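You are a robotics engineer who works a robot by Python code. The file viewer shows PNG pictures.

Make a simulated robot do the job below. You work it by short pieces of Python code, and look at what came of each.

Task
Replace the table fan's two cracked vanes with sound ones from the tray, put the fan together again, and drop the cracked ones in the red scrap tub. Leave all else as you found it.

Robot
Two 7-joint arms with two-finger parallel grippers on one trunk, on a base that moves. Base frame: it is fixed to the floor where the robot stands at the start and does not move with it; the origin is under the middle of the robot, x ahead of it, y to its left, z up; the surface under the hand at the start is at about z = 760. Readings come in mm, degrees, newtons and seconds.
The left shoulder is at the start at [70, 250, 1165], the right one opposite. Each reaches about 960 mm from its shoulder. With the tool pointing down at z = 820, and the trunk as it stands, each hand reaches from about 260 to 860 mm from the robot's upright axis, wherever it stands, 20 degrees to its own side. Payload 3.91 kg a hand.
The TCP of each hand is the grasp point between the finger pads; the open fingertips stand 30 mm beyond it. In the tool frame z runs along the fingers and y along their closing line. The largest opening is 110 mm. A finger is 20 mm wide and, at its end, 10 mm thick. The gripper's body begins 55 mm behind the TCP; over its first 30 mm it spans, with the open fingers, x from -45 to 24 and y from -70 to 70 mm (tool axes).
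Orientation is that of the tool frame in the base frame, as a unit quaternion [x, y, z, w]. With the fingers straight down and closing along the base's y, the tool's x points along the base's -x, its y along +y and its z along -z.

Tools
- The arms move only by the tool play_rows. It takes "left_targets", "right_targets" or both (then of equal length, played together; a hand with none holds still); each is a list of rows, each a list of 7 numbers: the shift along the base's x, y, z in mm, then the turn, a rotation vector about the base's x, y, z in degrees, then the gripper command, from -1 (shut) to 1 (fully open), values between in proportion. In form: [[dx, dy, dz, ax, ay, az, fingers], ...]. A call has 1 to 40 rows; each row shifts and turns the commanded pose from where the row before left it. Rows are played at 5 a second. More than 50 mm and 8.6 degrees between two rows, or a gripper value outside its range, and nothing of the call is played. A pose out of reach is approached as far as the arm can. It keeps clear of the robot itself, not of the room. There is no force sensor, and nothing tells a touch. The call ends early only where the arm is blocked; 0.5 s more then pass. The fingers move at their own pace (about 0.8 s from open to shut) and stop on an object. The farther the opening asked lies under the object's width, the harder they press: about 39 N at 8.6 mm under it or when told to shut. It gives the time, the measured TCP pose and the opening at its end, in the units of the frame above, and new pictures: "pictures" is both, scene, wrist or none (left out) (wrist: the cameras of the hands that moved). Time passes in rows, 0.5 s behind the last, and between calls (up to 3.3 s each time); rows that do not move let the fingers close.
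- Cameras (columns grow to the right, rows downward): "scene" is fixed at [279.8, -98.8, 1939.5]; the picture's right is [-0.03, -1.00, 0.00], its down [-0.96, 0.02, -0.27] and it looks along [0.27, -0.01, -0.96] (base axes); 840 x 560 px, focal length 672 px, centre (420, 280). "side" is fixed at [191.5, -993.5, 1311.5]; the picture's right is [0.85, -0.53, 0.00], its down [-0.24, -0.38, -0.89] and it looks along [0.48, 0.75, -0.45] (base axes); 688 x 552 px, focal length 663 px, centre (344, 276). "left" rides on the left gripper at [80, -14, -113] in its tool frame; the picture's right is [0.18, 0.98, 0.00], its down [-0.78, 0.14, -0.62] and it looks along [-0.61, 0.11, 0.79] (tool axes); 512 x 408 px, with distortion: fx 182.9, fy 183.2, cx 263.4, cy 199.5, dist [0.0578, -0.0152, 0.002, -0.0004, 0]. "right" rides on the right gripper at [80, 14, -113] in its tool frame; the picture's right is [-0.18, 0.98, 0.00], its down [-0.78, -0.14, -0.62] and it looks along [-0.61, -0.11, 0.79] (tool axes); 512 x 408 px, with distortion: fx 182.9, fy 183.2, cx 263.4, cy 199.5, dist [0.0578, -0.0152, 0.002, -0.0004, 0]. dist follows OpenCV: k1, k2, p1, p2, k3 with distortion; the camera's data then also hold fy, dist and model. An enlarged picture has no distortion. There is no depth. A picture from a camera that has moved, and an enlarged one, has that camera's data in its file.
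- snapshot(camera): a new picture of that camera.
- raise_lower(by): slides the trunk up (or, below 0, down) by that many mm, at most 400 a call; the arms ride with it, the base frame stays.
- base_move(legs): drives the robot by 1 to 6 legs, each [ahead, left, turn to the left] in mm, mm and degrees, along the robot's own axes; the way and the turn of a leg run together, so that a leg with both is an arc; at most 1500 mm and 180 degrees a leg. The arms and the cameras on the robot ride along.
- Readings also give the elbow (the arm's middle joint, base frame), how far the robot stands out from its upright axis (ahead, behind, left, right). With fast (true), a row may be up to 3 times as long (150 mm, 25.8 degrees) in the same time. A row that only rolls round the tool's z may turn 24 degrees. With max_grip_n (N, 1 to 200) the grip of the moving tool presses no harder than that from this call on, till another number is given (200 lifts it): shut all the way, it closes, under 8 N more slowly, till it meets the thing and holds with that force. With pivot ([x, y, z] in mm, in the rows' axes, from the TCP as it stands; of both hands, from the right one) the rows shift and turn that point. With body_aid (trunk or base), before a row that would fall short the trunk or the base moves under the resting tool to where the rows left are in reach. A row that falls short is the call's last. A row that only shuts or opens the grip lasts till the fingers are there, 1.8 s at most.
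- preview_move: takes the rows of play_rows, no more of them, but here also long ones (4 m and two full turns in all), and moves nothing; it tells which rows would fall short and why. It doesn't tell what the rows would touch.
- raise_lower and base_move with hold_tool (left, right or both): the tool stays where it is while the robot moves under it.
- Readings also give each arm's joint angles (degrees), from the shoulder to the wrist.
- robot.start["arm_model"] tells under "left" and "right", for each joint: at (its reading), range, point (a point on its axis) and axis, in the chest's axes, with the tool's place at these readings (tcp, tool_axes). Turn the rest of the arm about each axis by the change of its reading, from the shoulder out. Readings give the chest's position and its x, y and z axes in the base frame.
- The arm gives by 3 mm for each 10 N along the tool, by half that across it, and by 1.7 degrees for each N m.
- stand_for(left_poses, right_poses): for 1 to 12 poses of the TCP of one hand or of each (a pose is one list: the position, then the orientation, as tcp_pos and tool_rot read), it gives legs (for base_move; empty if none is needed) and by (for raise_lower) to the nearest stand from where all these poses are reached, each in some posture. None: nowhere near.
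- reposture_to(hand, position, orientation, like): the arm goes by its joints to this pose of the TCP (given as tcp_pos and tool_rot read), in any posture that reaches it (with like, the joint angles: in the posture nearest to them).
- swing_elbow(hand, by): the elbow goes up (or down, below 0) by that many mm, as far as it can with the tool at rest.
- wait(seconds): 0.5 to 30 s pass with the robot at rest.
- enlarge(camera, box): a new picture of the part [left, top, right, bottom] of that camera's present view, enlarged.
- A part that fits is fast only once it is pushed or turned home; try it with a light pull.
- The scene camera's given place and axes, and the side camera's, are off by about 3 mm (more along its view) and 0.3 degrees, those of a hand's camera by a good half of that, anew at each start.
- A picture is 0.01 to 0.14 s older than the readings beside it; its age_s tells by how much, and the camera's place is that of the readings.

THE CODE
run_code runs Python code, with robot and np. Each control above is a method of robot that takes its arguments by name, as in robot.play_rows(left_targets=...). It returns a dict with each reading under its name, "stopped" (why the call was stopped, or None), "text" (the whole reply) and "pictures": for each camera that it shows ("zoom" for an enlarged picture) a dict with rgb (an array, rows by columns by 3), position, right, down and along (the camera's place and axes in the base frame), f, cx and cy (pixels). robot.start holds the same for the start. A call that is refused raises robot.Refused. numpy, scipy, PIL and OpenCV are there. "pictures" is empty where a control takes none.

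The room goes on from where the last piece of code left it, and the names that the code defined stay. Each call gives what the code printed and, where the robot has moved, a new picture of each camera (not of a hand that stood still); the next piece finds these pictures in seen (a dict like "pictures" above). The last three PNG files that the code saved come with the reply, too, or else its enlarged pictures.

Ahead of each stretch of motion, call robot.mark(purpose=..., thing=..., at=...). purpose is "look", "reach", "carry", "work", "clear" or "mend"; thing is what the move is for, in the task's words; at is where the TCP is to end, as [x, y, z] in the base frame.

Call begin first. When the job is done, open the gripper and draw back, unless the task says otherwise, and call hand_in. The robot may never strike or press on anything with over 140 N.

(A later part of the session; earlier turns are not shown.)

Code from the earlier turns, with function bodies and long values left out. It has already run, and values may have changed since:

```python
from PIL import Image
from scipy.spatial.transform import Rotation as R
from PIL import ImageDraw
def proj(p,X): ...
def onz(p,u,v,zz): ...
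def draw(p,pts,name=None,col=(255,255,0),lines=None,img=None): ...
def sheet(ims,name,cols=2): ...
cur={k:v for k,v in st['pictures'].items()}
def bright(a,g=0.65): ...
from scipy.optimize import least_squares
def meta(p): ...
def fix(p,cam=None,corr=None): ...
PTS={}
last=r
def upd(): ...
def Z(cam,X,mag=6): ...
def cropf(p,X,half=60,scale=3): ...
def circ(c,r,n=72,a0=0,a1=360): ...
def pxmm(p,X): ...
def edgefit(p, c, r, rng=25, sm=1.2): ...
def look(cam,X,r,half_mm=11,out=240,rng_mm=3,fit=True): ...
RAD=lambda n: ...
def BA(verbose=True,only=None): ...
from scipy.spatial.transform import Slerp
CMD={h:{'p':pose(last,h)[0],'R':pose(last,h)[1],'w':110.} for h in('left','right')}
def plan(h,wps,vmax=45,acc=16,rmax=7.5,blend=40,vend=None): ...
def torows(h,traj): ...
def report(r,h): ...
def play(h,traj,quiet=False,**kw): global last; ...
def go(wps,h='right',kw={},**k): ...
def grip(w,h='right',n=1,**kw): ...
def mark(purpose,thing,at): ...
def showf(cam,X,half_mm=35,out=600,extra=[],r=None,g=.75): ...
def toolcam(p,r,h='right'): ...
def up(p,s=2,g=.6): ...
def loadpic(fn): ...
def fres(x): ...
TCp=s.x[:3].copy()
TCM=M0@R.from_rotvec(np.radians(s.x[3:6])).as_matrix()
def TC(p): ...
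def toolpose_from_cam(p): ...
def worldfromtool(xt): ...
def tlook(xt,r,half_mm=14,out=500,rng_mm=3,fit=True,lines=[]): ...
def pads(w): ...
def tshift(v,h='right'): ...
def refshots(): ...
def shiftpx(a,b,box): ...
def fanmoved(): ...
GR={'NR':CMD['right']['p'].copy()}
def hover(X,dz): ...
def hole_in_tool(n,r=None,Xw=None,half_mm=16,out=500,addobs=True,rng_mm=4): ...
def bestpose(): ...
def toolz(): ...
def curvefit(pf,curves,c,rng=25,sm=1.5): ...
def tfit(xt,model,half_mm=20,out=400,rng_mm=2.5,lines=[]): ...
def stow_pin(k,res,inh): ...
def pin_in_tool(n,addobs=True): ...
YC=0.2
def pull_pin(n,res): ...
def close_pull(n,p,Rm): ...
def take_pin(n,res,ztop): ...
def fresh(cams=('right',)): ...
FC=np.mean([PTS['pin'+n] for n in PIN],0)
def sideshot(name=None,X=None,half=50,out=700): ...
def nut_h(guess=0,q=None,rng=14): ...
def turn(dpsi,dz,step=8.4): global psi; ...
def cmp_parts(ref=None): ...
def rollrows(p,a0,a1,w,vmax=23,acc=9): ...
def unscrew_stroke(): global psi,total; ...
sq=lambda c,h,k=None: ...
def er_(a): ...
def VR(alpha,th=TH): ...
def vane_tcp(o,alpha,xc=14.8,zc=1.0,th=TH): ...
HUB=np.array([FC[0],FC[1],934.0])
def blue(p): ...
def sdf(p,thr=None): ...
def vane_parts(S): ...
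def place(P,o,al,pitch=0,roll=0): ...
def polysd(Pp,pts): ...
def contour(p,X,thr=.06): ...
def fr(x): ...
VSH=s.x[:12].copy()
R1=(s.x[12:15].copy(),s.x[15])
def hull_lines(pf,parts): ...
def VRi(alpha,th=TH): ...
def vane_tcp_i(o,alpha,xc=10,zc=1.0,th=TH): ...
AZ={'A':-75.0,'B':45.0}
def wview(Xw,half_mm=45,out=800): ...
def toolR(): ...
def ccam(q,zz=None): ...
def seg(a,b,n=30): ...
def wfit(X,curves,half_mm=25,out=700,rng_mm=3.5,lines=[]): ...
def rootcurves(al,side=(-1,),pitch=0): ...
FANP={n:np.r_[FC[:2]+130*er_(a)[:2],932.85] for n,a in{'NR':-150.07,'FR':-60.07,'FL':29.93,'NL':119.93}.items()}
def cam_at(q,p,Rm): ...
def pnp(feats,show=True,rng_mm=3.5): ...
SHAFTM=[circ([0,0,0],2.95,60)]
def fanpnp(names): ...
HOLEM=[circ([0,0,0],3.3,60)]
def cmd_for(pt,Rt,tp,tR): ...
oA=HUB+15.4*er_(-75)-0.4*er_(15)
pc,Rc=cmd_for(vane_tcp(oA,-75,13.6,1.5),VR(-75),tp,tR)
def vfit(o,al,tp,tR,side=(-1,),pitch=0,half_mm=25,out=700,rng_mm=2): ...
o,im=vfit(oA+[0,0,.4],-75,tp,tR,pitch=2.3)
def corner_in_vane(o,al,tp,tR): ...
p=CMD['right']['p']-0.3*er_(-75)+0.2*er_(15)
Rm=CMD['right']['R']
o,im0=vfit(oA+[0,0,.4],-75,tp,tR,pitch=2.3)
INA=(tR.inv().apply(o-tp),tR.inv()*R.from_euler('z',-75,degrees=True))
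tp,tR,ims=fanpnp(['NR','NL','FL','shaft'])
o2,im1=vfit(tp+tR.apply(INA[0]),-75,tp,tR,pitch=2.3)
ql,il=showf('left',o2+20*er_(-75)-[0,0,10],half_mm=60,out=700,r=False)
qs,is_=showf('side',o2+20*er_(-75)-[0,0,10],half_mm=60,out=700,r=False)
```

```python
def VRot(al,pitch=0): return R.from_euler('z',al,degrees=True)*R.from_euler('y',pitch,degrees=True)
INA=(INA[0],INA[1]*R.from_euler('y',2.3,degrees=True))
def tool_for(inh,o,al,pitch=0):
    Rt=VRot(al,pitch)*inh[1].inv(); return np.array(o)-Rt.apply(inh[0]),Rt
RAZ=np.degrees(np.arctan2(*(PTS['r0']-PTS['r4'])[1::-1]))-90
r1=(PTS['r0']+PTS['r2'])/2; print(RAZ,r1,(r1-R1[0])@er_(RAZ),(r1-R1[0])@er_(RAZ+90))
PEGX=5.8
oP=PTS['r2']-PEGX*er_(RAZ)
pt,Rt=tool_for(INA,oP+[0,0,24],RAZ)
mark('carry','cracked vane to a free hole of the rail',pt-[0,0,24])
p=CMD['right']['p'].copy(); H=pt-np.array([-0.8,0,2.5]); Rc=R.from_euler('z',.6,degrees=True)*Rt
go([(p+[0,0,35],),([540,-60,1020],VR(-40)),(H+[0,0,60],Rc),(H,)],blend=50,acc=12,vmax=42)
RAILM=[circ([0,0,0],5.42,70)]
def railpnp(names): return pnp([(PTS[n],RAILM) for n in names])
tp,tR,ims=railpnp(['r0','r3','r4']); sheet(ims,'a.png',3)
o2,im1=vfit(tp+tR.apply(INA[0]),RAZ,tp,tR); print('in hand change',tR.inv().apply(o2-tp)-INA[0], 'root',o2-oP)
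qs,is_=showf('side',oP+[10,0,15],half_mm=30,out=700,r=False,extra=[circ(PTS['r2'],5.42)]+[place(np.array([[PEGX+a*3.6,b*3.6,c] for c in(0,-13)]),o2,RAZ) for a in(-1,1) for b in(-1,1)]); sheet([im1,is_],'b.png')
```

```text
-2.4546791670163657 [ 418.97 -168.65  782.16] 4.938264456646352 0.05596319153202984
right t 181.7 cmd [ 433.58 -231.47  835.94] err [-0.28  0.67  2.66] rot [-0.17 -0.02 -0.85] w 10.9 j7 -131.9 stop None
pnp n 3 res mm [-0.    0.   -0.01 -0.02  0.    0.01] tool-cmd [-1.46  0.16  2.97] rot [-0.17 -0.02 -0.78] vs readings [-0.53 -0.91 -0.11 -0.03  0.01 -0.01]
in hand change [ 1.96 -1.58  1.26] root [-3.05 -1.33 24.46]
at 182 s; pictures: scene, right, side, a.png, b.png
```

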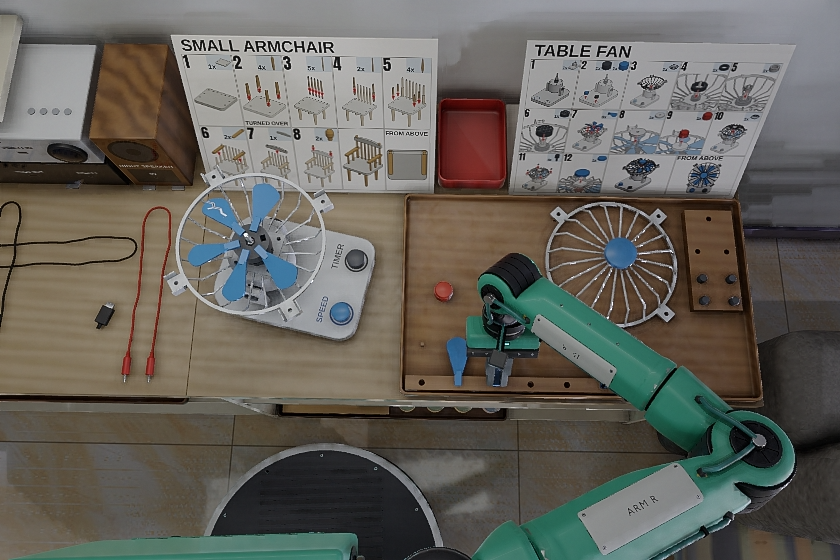

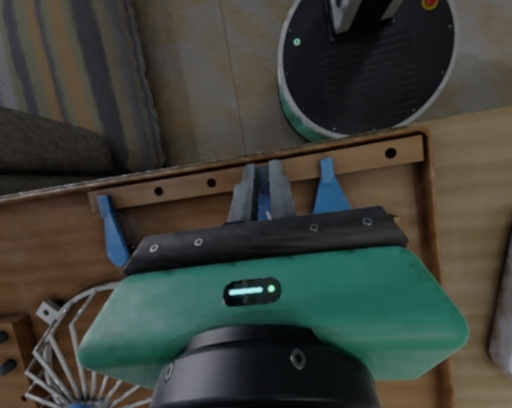

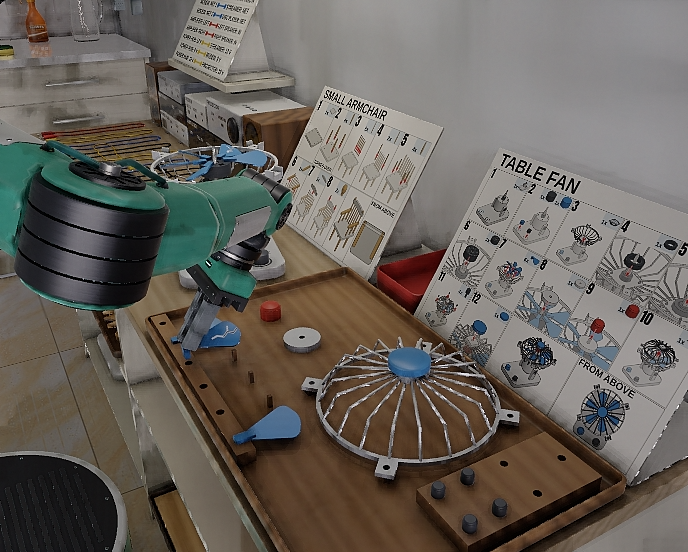

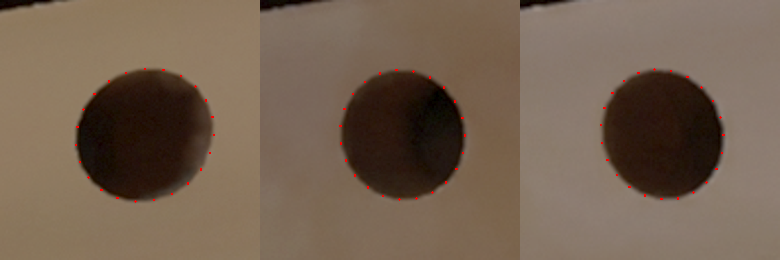

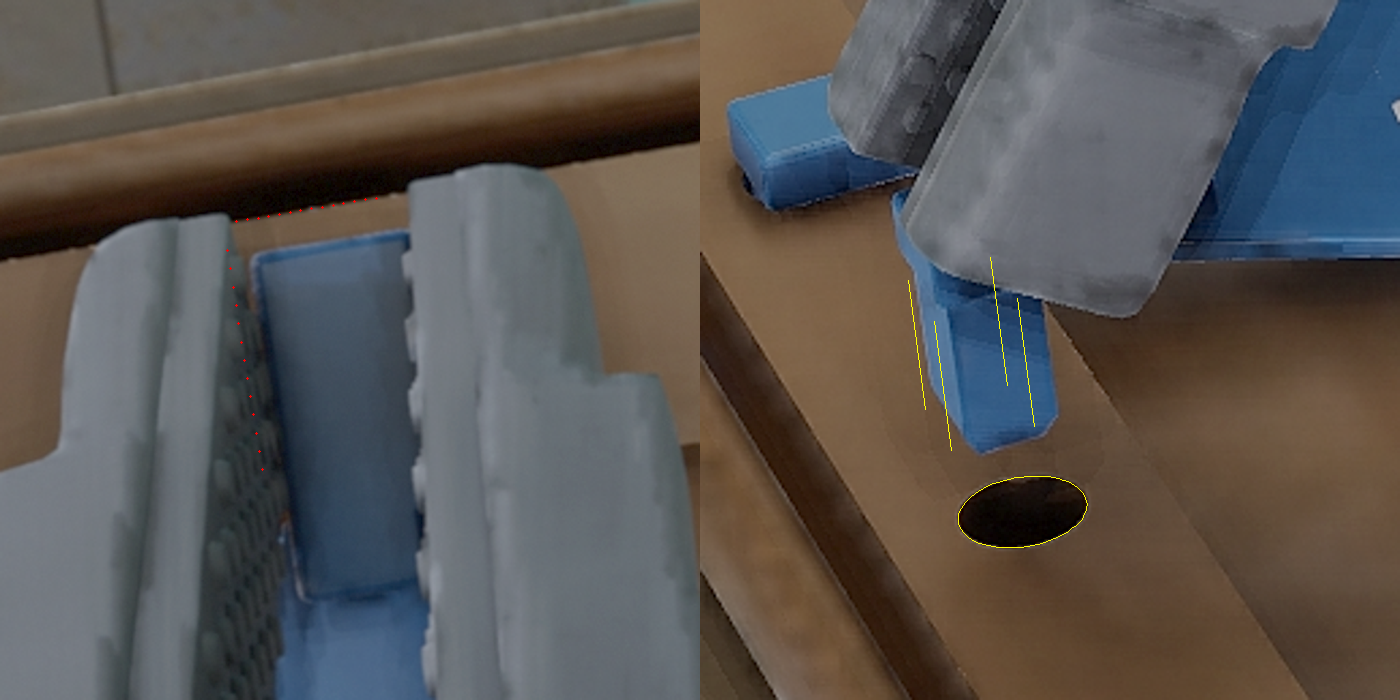

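```python
def vfit(o,al,tp,tR,side=(-1,),pitch=0,half_mm=25,out=700,rng_mm=2):
    _,q,_,_=tlook(tR.inv().apply(o+8*er_(al)+[0,0,5]-tp),1,half_mm=half_mm,out=out,fit=False); qc=cam_at(q,tp,tR)
    b=np.clip(blue(q),0.02,0.2); qb=dict(qc); qb['rgb']=np.repeat((np.exp(b*12)*20-12)[...,None],3,2)
    uv,P=curvefit(qb,[o+c for c in rootcurves(al,side,pitch)],o,rng=min(60,int(rng_mm*pxmm(qc,o))),sm=2)
    im=Image.fromarray(bright(q['rgb'])); d=ImageDraw.Draw(im)
    for u,v in P[::3]: d.ellipse([u-1,v-1,u+1,v+1],fill=(255,0,0))
    return onz(qc,*uv,o[2]),im
o2,im1=vfit(tp+tR.apply(INA[0]),RAZ,tp,tR); print('in hand change',tR.inv().apply(o2-tp)-INA[0], 'root',o2-oP)
PEGX=5.0
def peglines(o,al,h=3.75,L=12.3): return [place(np.array([[PEGX+a*h,b*h,c] for c in(0,-L)]),o,al) for a in(-1,1) for b in(-1,1)]
qs,is_=showf('side',oP+[6,0,12],half_mm=20,out=700,r=False,extra=[circ(PTS['r2'],5.42)]+peglines(o2,RAZ))
def sqr(c,al,h): return place(np.array([[h,h,0],[h,-h,0],[-h,-h,0],[-h,h,0],[h,h,0]]),c,al)
qp,ip=showf('scene',HUB+12*er_(-75),half_mm=22,out=700,r=False,g=.5,extra=[sqr(HUB+20*er_(-75),-75,4.2),circ(HUB,30),circ(HUB+[0,0,31],3)])
sheet([im1,is_,ip],'a.png',3)
```

```text
in hand change [-0.2   0.06 -0.13] root [-0.41  0.18 24.46]
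at 182 s; pictures: none, as the robot has not moved
```

```python
sheet([im1,is_,ip],'c.png',3)
```

```text
at 182 s; pictures: none, as the robot has not moved
```

```python
im1.save('a.png'); is_.save('b.png'); ip.save('c.png')
```

```text
at 182 s; pictures: a.png, b.png, c.png
```

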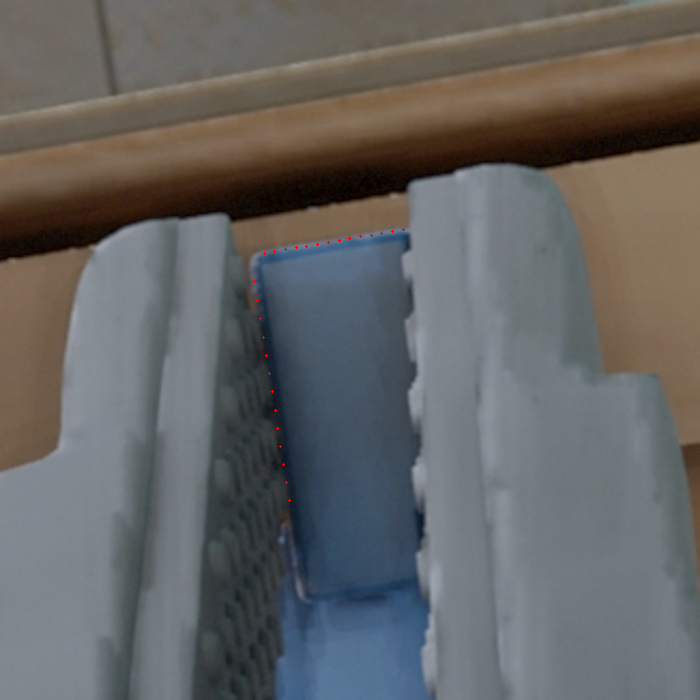

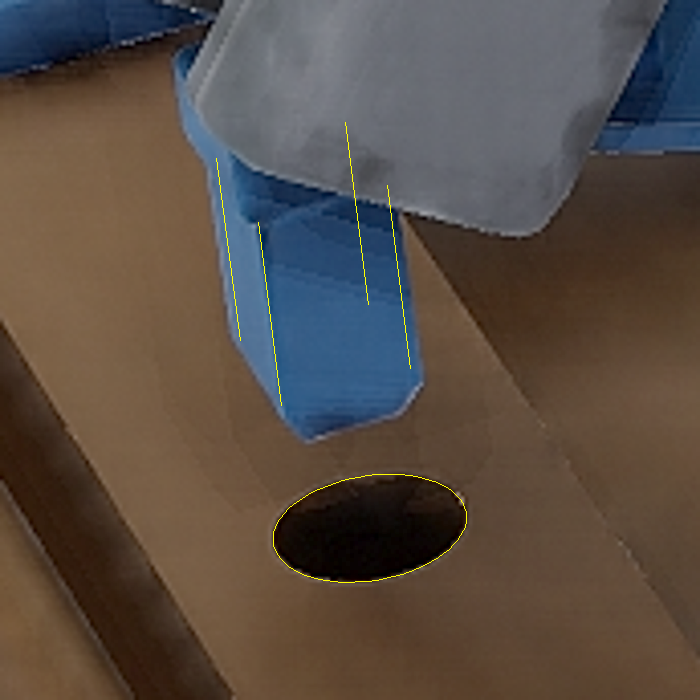

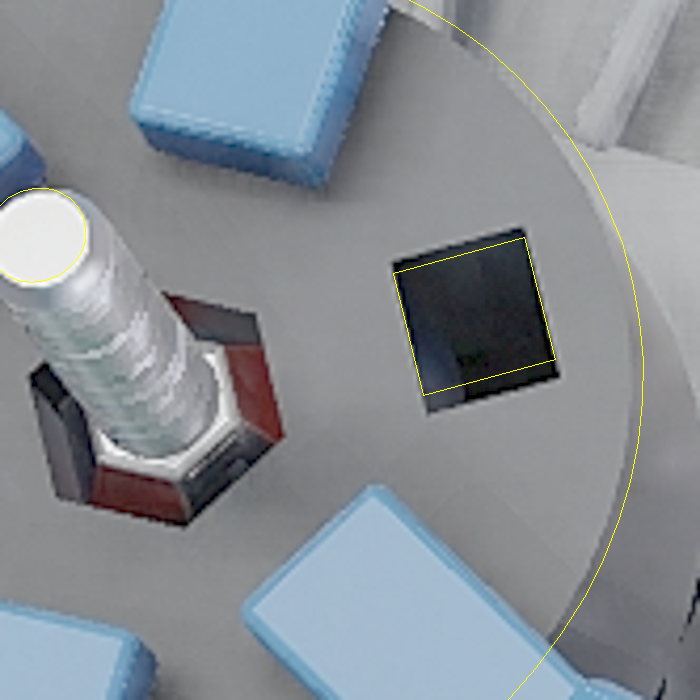

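```python
oP=PTS['r2']-PEGX*er_(RAZ); d=oP-o2
p=CMD['right']['p']+[d[0],d[1],0]
go([(p-[0,0,7],),(p-[0,0,13.5],)],acc=3,vmax=6,blend=3)
tp,tR,ims=railpnp(['r0','r3','r4']); o2,im1=vfit(tp+tR.apply(INA[0]),RAZ,tp,tR); print('root',o2-oP)
qs,is_=showf('side',oP+[6,0,8],half_mm=20,out=700,r=False); sheet([im1,is_],'a.png')
```

```text
right t 182.9 cmd [ 434.79 -231.69  822.44] err [-0.59 -0.31  2.46] rot [-0.17 -0.02 -0.85] w 10.9 j7 -132.6 stop None
pnp n 3 res mm [ 0.    0.   -0.02 -0.03  0.01  0.02] tool-cmd [-1.16 -0.05  2.73] rot [-0.18 -0.05 -0.81] vs readings [-0.46 -0.76  0.3  -0.    0.01  0.02]
root [ 0.25 -0.19 10.71]
at 183 s; pictures: scene, right, side, a.png
```

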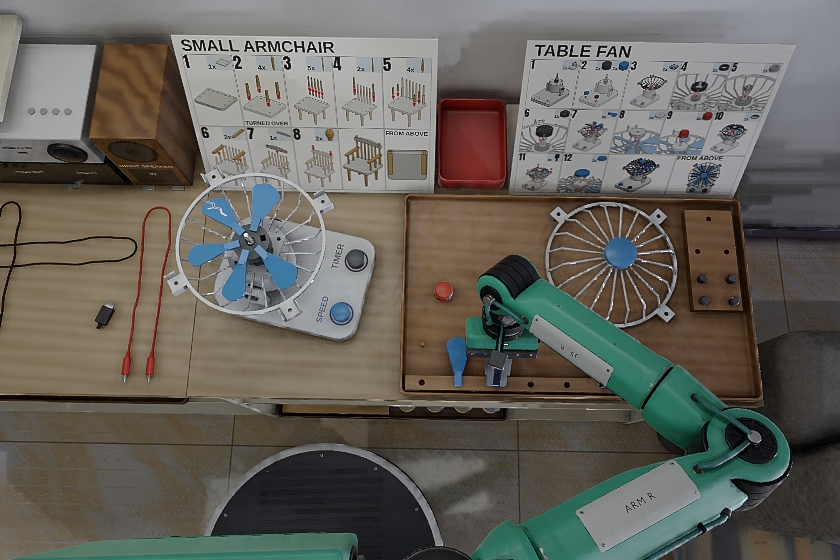

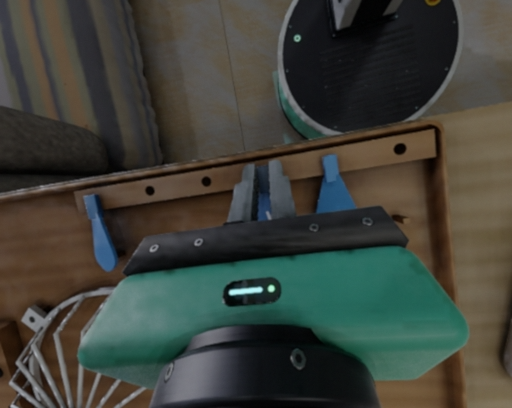

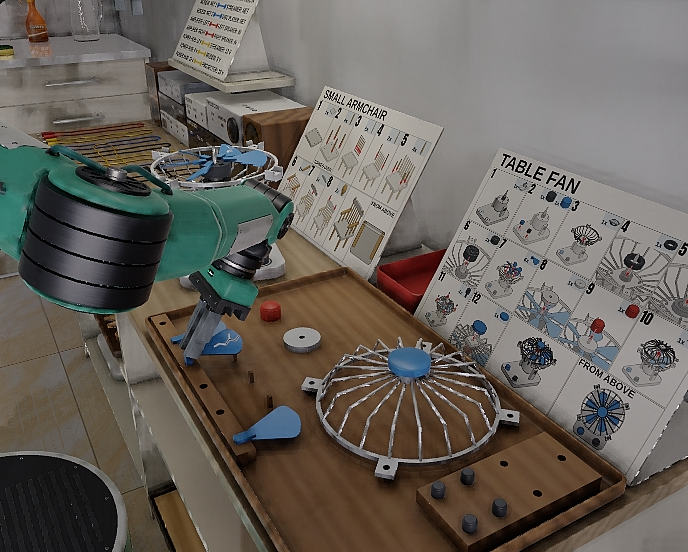

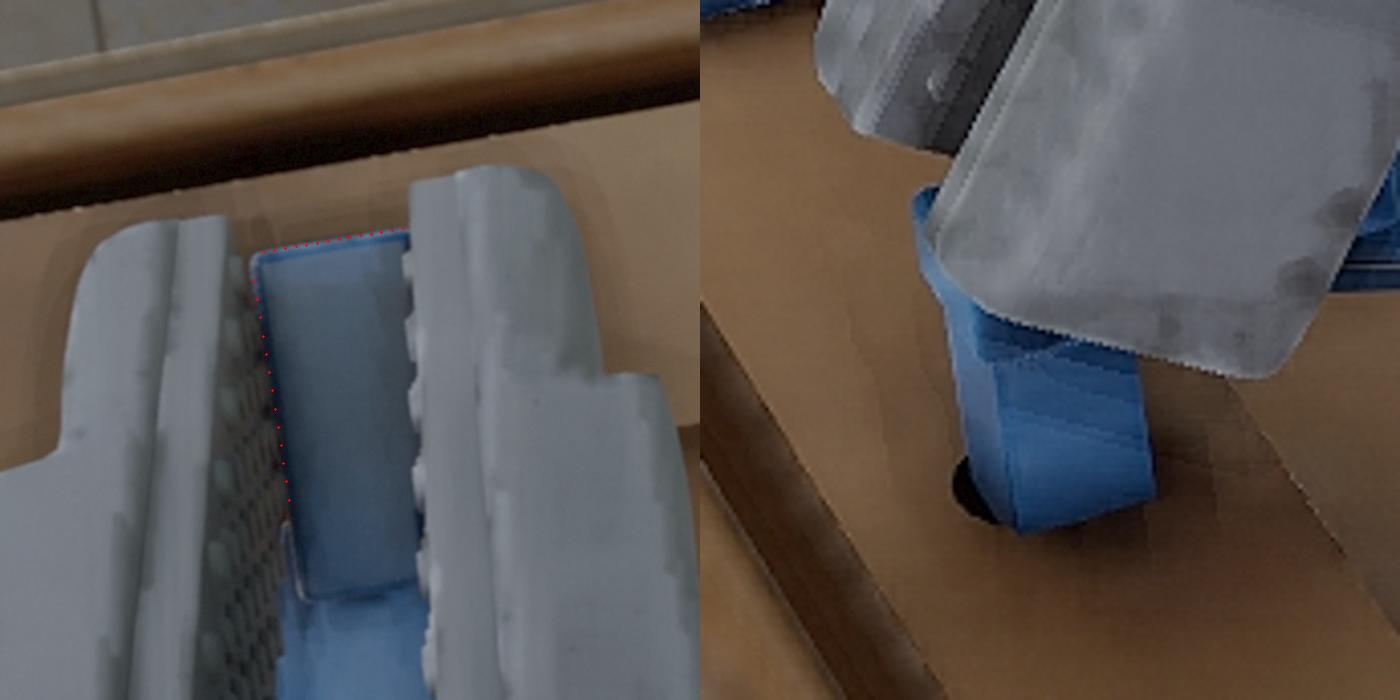

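```python
go([(CMD['right']['p']-[0,0,10.6],)],acc=3,vmax=6)
tp,tR,ims=railpnp(['r0','r3','r4']); o2,im1=vfit(tp+tR.apply(INA[0]),RAZ,tp,tR); print('root',o2-oP)
assert abs((o2-oP)[2])<1.2
mark('clear','cracked vane in the rail',CMD['right']['p']+[0,0,22]); grip(20,n=2,quiet=True)
oS=R1[0].copy(); oS[2]=782.2; alS=R1[1]
pc,Rc=cmd_for(vane_tcp(oS,alS,13.6,1.0),VR(alS),tp,tR)
mark('reach','left spare vane',pc+(tp-CMD['right']['p']))
p=CMD['right']['p'].copy()
go([(p+[0,0,32],),(pc+[0,0,32],Rc),(pc+[0,0,13],)],acc=8,blend=14)
tp,tR,ims=railpnp(['r0','r3','r4'])
o,im=vfit(oS,alS,tp,tR); print('spare',o-oS,'corner',corner_in_vane(o,alS,tp,tR)); sheet([im1,im],'a.png')
```

```text
right t 184.1 cmd [ 434.79 -231.69  811.84] err [-0.99 -0.11  2.26] rot [-0.14  0.09 -0.74] w 10.9 j7 -133.0 stop None
pnp n 3 res mm [ 0.01  0.   -0.02 -0.01  0.01  0.  ] tool-cmd [-1.37 -0.05  3.11] rot [-0.15  0.04 -0.8 ] vs readings [-0.17 -0.31  0.32  0.03  0.   -0.01]
root [-0.03 -0.17  0.52]
right t 186.9 cmd [ 437.98 -169.69  823.4 ] err [-0.38 -0.31  2.6 ] rot [-0.43 -0.04 -0.83] w 20.2 j7 -124.3 stop None
pnp n 3 res mm [-0.    0.    0.   -0.03 -0.    0.01] tool-cmd [-1.8  -0.17  2.92] rot [-0.47 -0.08 -0.89] vs readings [-0.91 -0.21  0.08 -0.02  0.01 -0.03]
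spare [-0.07 -0.01  0.  ] corner [13.31 -0.26 13.79]
at 187 s; pictures: scene, right, side, a.png
```

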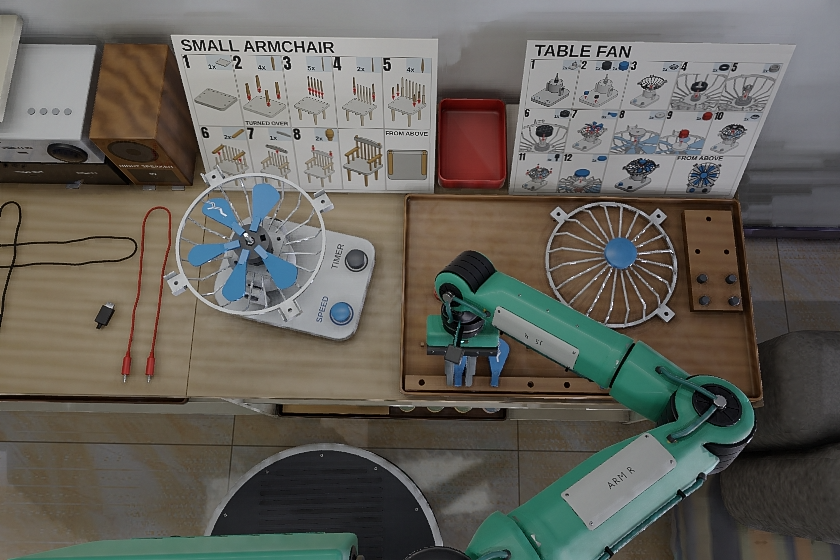

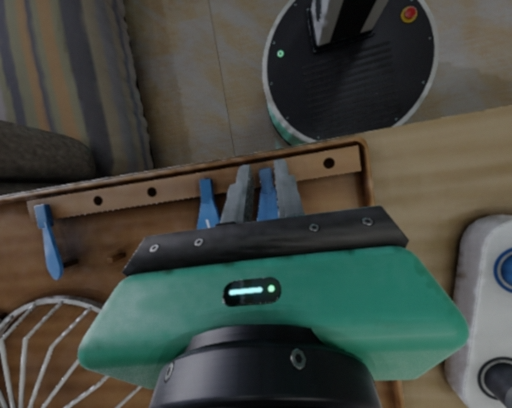

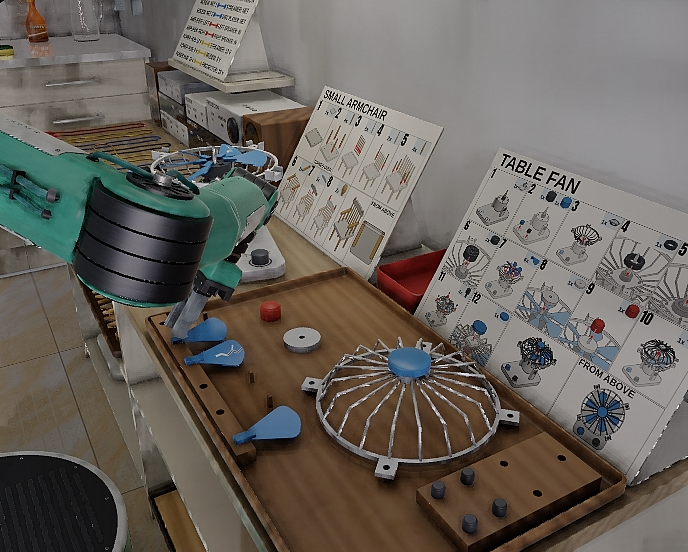

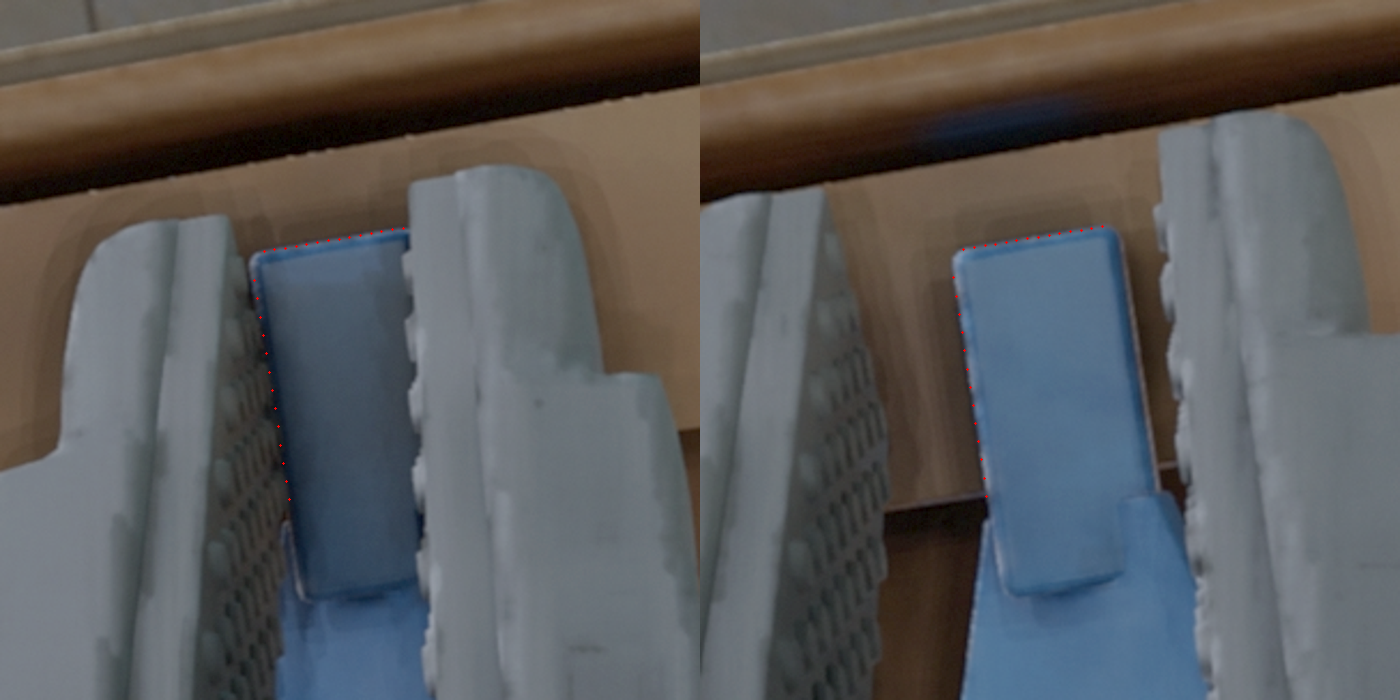

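```python
qpf=fix(qp); cs=np.array([onz(qpf,u,v,934) for u,v in[(392,262),(524,228),(560,376),(428,413)]]); sh=onz(qpf,41,236,965)
cs[:,:2]+=FC[:2]-sh[:2]; PK={'A':cs.mean(0)}; dd=(cs[1]-cs[0]+cs[2]-cs[3]); d=PK['A']-HUB
print('shaft err',sh-FC,'pocket',PK['A'],'r',np.hypot(*d[:2]),'az',np.degrees(np.arctan2(d[1],d[0])),'edge az',np.degrees(np.arctan2(dd[1],dd[0])),np.linalg.norm(cs[1]-cs[0]),np.linalg.norm(cs[2]-cs[1]))
pc,Rc=cmd_for(vane_tcp(o,alS,13.8,1.1),VR(alS),tp,tR)
go([(pc,Rc)],acc=4)
tp,tR,ims=railpnp(['r0','r3','r4']); o,im0=vfit(oS,alS,tp,tR); c=corner_in_vane(o,alS,tp,tR); print('corner',c)
assert abs(c[0]-13.8)<1.2 and abs(c[1])<1 and .2<c[2]<2
p=CMD['right']['p']-c[1]*er_(alS+90); Rm=CMD['right']['R']
play('right',[(p,Rm,0)]*4)
tp,tR,ims=railpnp(['r0','r3','r4']); o,im0=vfit(oS,alS,tp,tR); print('gripped',o-oS,'corner',corner_in_vane(o,alS,tp,tR))
yawt=np.degrees(np.arctan2(*tR.apply([0,1,0])[1::-1]))-90
INS=(tR.inv().apply(o-tp),tR.inv()*VRot(yawt)); print('yaw of tool',yawt)
assert 9<last['right_grip_width']<13
AZ['A']=-75.3; oK=PK['A']-PEGX*er_(AZ['A'])
pt,Rt=tool_for(INS,oK+[0,0,21],AZ['A'])
mark('carry','sound vane to the empty pocket of the hub',pt-[0,0,21])
play('right',[(p+[0,0,d],Rm,0) for d in(1,3,7,13,22)],quiet=True)
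H=pt-np.array([-1.7,0.4,3.4]); Rc=R.from_rotvec(np.radians([.25,-.25,.75]))*Rt
go([(p+[0,0,90],),([540,-60,1030],VR(-45)),(H+[0,0,45],Rc),(H,)],blend=45,acc=12,vmax=42,vend=7)
tp,tR,ims=fanpnp(['NR','NL','FL','shaft'])
o2,im1=vfit(tp+tR.apply(INS[0]),AZ['A'],tp,tR); print('in hand change',tR.inv().apply(o2-tp)-INS[0],'root',o2-oK,'rot',np.degrees((tR*INS[1]*VRot(AZ['A']).inv()).as_rotvec()))
ql,il=showf('left',oK+[0,0,10],half_mm=30,out=700,r=False); sheet([im1,il],'a.png')
```

```text
shaft err [-0.06 -0.3  13.16] pocket [636.2  138.65 934.  ] r 19.78204482174531 az -75.32784575134853 edge az -75.29709224481923 8.390628315839649 10.154296046150352
right t 188.0 cmd [ 438.55 -169.59  810.69] err [-0.65  0.59  4.21] rot [-0.4  -0.02 -0.67] w 20.2 j7 -125.5 stop None
pnp n 3 res mm [-0.02  0.01  0.02 -0.02 -0.01  0.01] tool-cmd [-1.23 -0.16  2.95] rot [-0.45 -0.07 -0.68] vs readings [-0.18 -1.14 -0.86 -0.04 -0.   -0.05]
corner [14.06  0.3   1.13]
right t 189.9 cmd [ 438.54 -169.89  810.69] err [-0.54  1.09  4.51] rot [-0.4   0.09 -0.67] w 11.0 j7 -125.4 stop None
pnp n 3 res mm [-0.01  0.01  0.02 -0.03 -0.01  0.02] tool-cmd [-1.04  0.27  3.32] rot [-0.46  0.09 -0.67] vs readings [ 0.28 -0.47 -0.95 -0.03 -0.01  0.01]
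gripped [-0.18  0.1   0.  ] corner [14.56  0.04  1.52]
yaw of tool -2.4292261655932776
right t 196.1 cmd [642.42 120.13 983.41] err [-0.52 -0.33  3.19] rot [-0.22  0.15 -0.57] w 11.0 j7 -45.7 stop None
pnp n 4 res mm [-0.03 -0.01  0.03  0.02  0.   -0.02 -0.01  0.01] tool-cmd [-2.14  0.19  3.16] rot [-0.32  0.08 -0.66] vs readings [-1.31  0.01  0.39 -0.11 -0.01 -0.07]
in hand change [-0.03 -0.19 -0.02] root [-0.56 -0.34 20.71] rot [-0.07 -0.17  0.09]
at 196 s; pictures: scene, right, side, a.png
```

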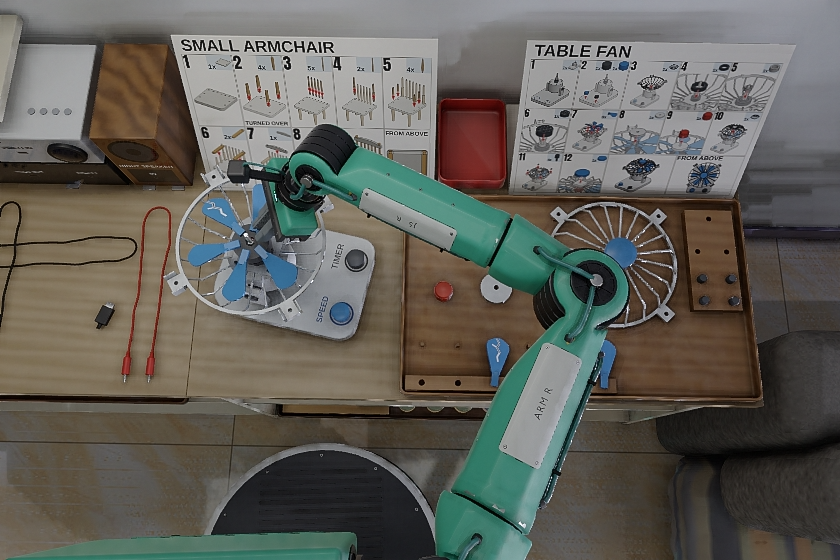

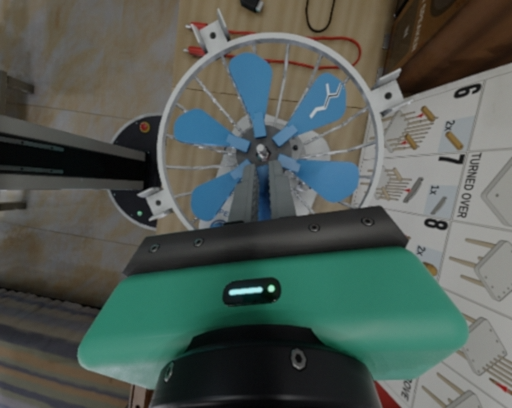

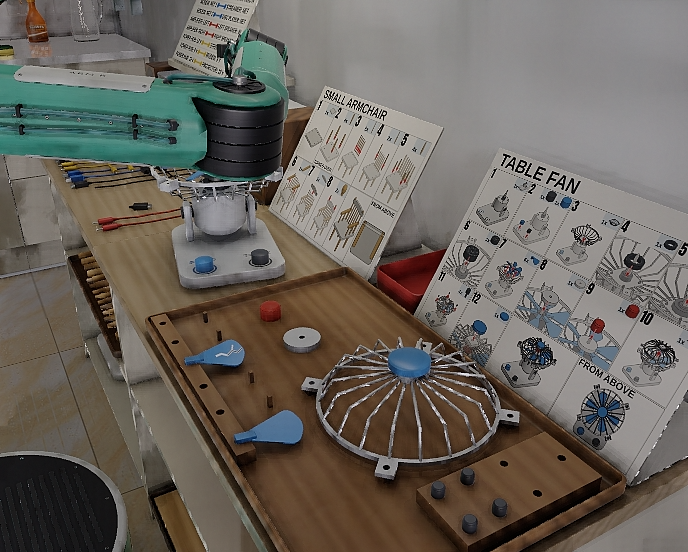

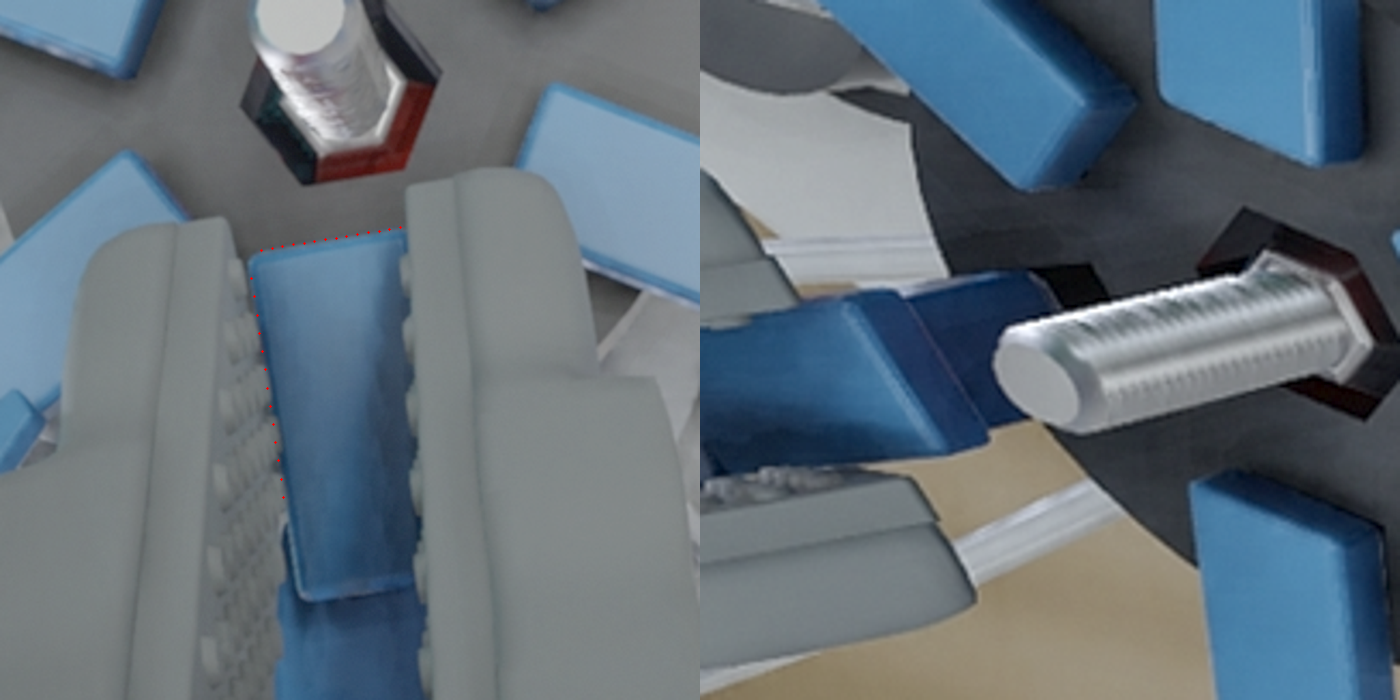

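```python
d=oK-o2; p=CMD['right']['p']+[d[0],d[1],0]
go([(p-[0,0,4],),(p-[0,0,11],)],acc=2.5,vmax=5,blend=2)
tp,tR,ims=fanpnp(['NR','NL','FL','shaft'])
o2,im0=vfit(tp+tR.apply(INS[0]),AZ['A'],tp,tR); print('in hand change',tR.inv().apply(o2-tp)-INS[0],'root',o2-oK)
assert (o2-oK)[2]<11 and np.linalg.norm(tR.inv().apply(o2-tp)-INS[0])<.6
go([(CMD['right']['p']-[0,0,(o2-oK)[2]+0.5],)],acc=2.5,vmax=5)
tp,tR,ims=fanpnp(['NR','NL','FL','shaft'])
o2,im1=vfit(tp+tR.apply(INS[0]),AZ['A'],tp,tR); print('in hand change',tR.inv().apply(o2-tp)-INS[0],'root',o2-oK); fanmoved()
ql,il=showf('left',oK+[0,0,5],half_mm=30,out=700,r=False); sheet([im1,il],'a.png')
```

```text
right t 197.1 cmd [642.98 120.48 972.41] err [0.02 0.52 2.79] rot [-0.22  0.15 -0.57] w 11.0 j7 -46.3 stop None
pnp n 4 res mm [-0.03 -0.01  0.    0.02  0.01 -0.01 -0.    0.  ] tool-cmd [-1.69 -0.04  3.98] rot [-0.32  0.12 -0.66] vs readings [-1.16 -0.13  1.25 -0.06 -0.01 -0.  ]
in hand change [-0.03 -0.24 -0.02] root [ 0.39 -0.25 10.54]
right t 198.2 cmd [642.98 120.48 961.37] err [-0.18 -0.48  4.43] rot [ 0.06 -0.02 -0.72] w 11.0 j7 -47.0 stop None
pnp n 4 res mm [-0.04 -0.01  0.02  0.03 -0.   -0.03  0.02  0.01] tool-cmd [-1.57 -0.46  5.13] rot [-0.07  0.03 -0.65] vs readings [-1.11  0.17  0.37 -0.14  0.01  0.01]
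in hand change [-0.06 -0.29 -0.05] root [ 0.52 -0.58  0.74]
fan base shift mm: [(array([-0.07,  0.01]), 0.98), (array([-0.1 ,  0.02]), 0.99), (array([-0.15,  0.05]), 0.97)]
at 198 s; pictures: scene, right, side, a.png
```

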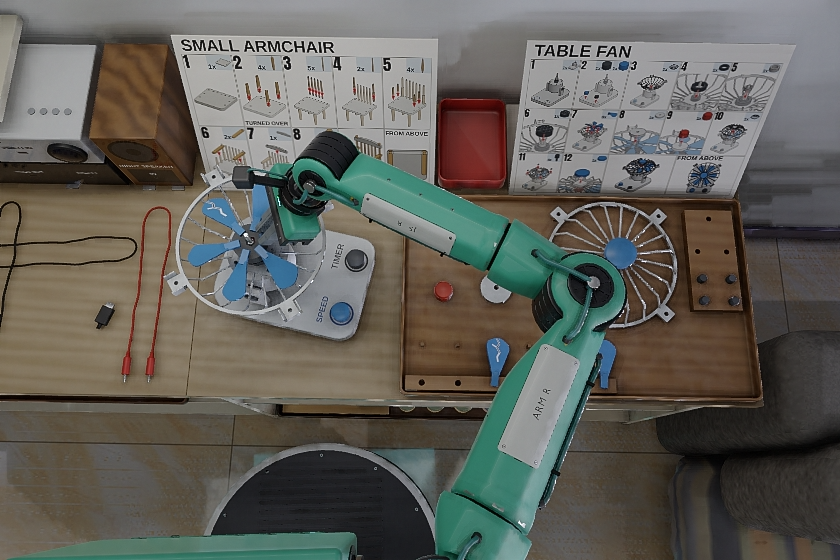

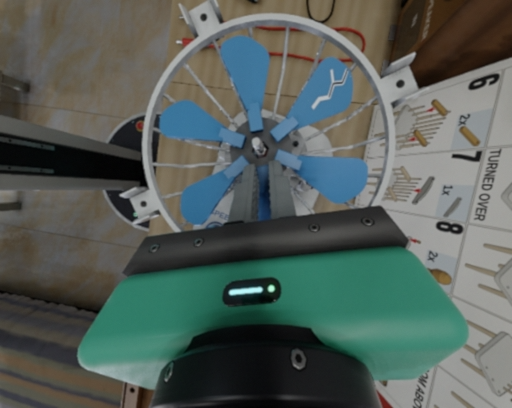

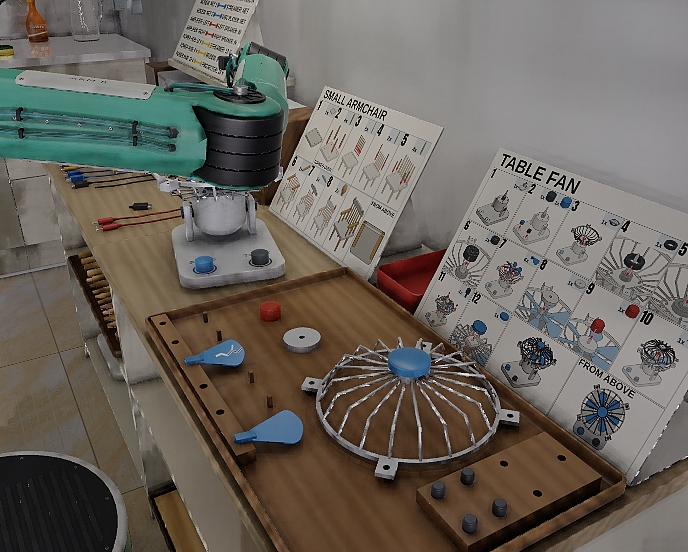

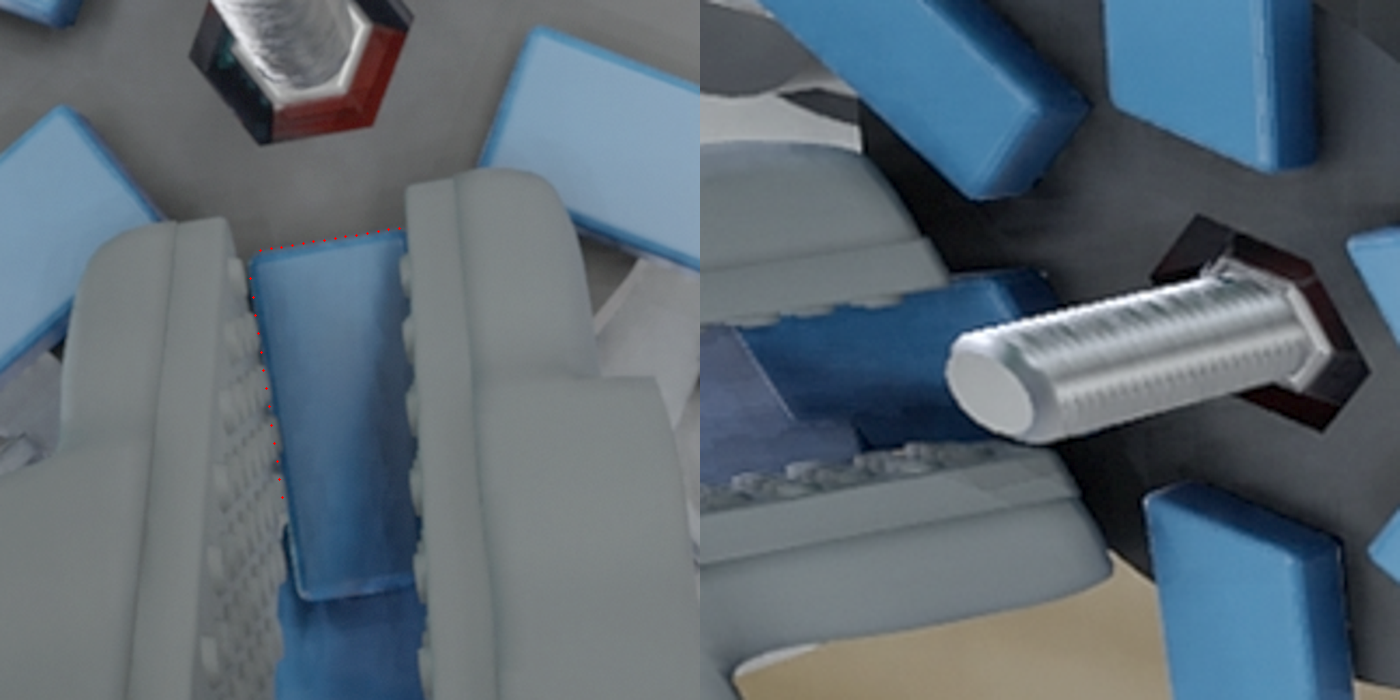

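```python
mark('work','seat the sound vane in the hub',tp)
go([(CMD['right']['p']-[0,0,1.3],)],acc=1)
tp,tR,ims=fanpnp(['NR','NL','FL','shaft'])
o2,im1=vfit(tp+tR.apply(INS[0]),AZ['A'],tp,tR); print('root',o2-oK)
assert (o2-oK)[2]<1.0
p=CMD['right']['p']+[0,0,2.2]; Rm=CMD['right']['R']
mark('clear','sound vane in the hub',p+[0,0,50])
play('right',[(p,Rm,0),(p,Rm,17.5),(p,Rm,17.5)],quiet=True)
AZ['B']=44.7
oB=HUB+15.4*er_(AZ['B']); TB=vane_tcp_i(oB,AZ['B'],9.7,1.0); H=TB+[0,0,36]-np.array([-1.2,0.3,1.0])
Rb=R.from_euler('z',.6,degrees=True)*VRi(AZ['B'])
wps=[(p+[0,0,45],),(H+[10,0,22],Slerp([0,1],R.concatenate([Rm,Rb]))(.8),18),(H,Rb)]
tr=plan('right',wps,blend=25); print(len(tr),robot.preview_move(right_targets=torows('right',tr))['text'])
print('lowest corner z',[round(min((q_+R_.apply([sx*10,0,30]))[2] for sx in(-1,1))) for q_,R_,w_ in tr])
```

```text
right t 198.7 cmd [642.98 120.48 960.07] err [-0.28 -0.28  5.73] rot [ 0.06 -0.02 -0.72] w 10.9 j7 -47.0 stop None
pnp n 4 res mm [-0.03 -0.01  0.01  0.02 -0.01 -0.02  0.02  0.02] tool-cmd [-1.49 -0.54  6.41] rot [-0.01  0.07 -0.66] vs readings [-0.95 -0.05  0.35 -0.1   0.04  0.01]
root [ 0.58 -0.62  0.75]
12 every row is in reach
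lowest corner z [943, 967, 979, 981, 983, 985, 987, 990, 990, 981, 973, 970]
at 200 s; pictures: scene, right, side, 425_zoom.png, 426_zoom.png, 427_zoom.png
```

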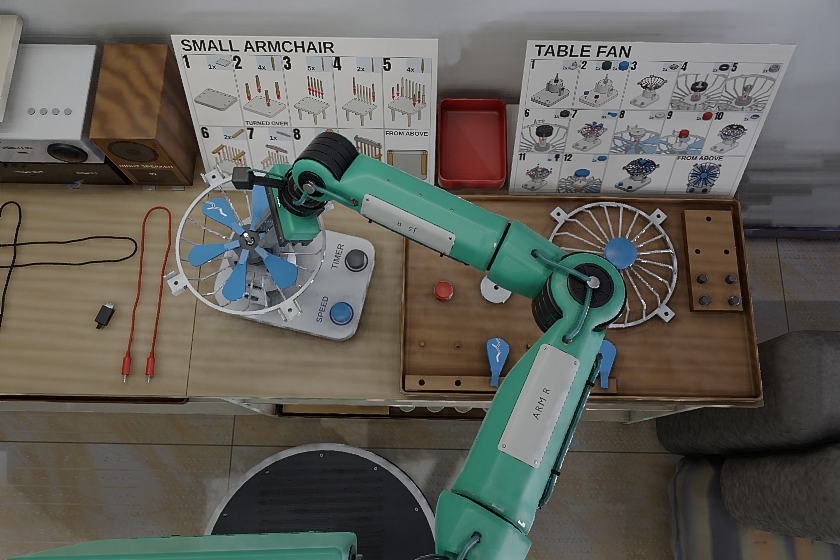

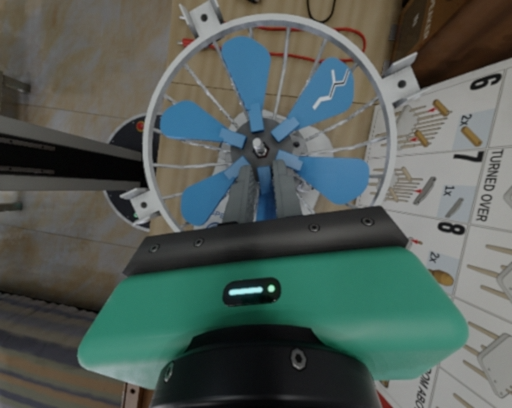

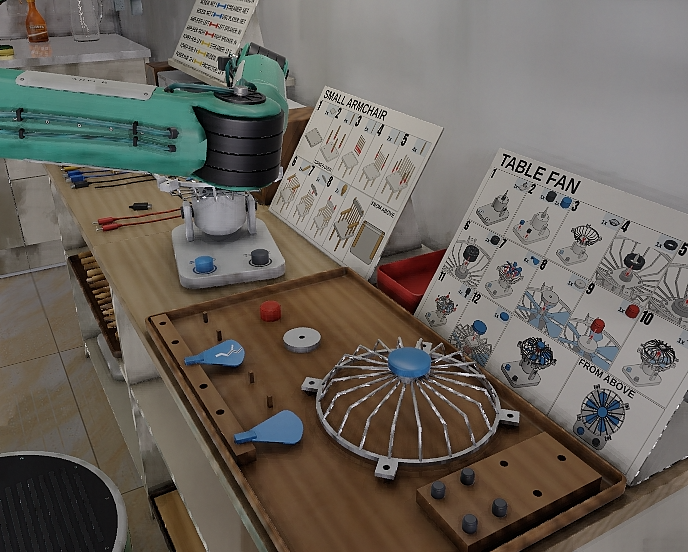

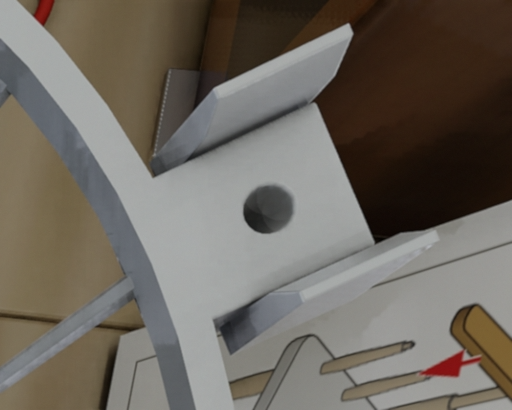

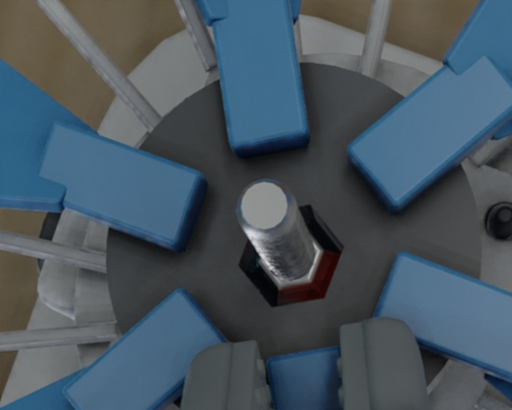

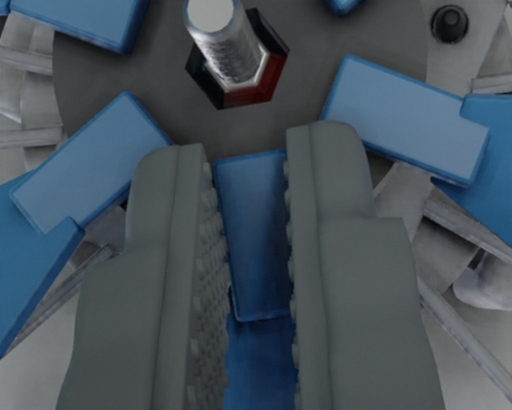

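```python
mark('reach','far cracked vane',TB)
play('right',tr)
tp,tR,ims=fanpnp(['NR','NL','FL','FR','shaft']); sheet(ims,'a.png',5)
q,im=wview(oB+[0,0,3],45,900); qb=cam_at(q,tp,tR); qb['rgb']=bright(q['rgb'])
draw(qb,None,'b.png',lines=hull_lines(qb,[place(P,oB,AZ['B'],2.3) for P in vane_parts(VSH)])+[circ(HUB,29.5),circ(HUB+[0,0,31],3)])
```

```text
right t 202.4 cmd [ 643.82  168.8  1000.31] err [0.08 1.1  2.19] rot [-0.02  0.   -0.67] w 18.0 j7 45.6 stop None
pnp n 5 res mm [ 1.07  0.37  0.11  0.01  0.13 -0.18 -0.42  0.22 -0.64 -0.58] tool-cmd [-1.35  1.37  3.62] rot [-0.36  0.47 -0.6 ] vs readings [-0.67  0.34  1.12 -0.37  0.43  0.05]
at 202 s; pictures: scene, right, side, a.png, b.png
```

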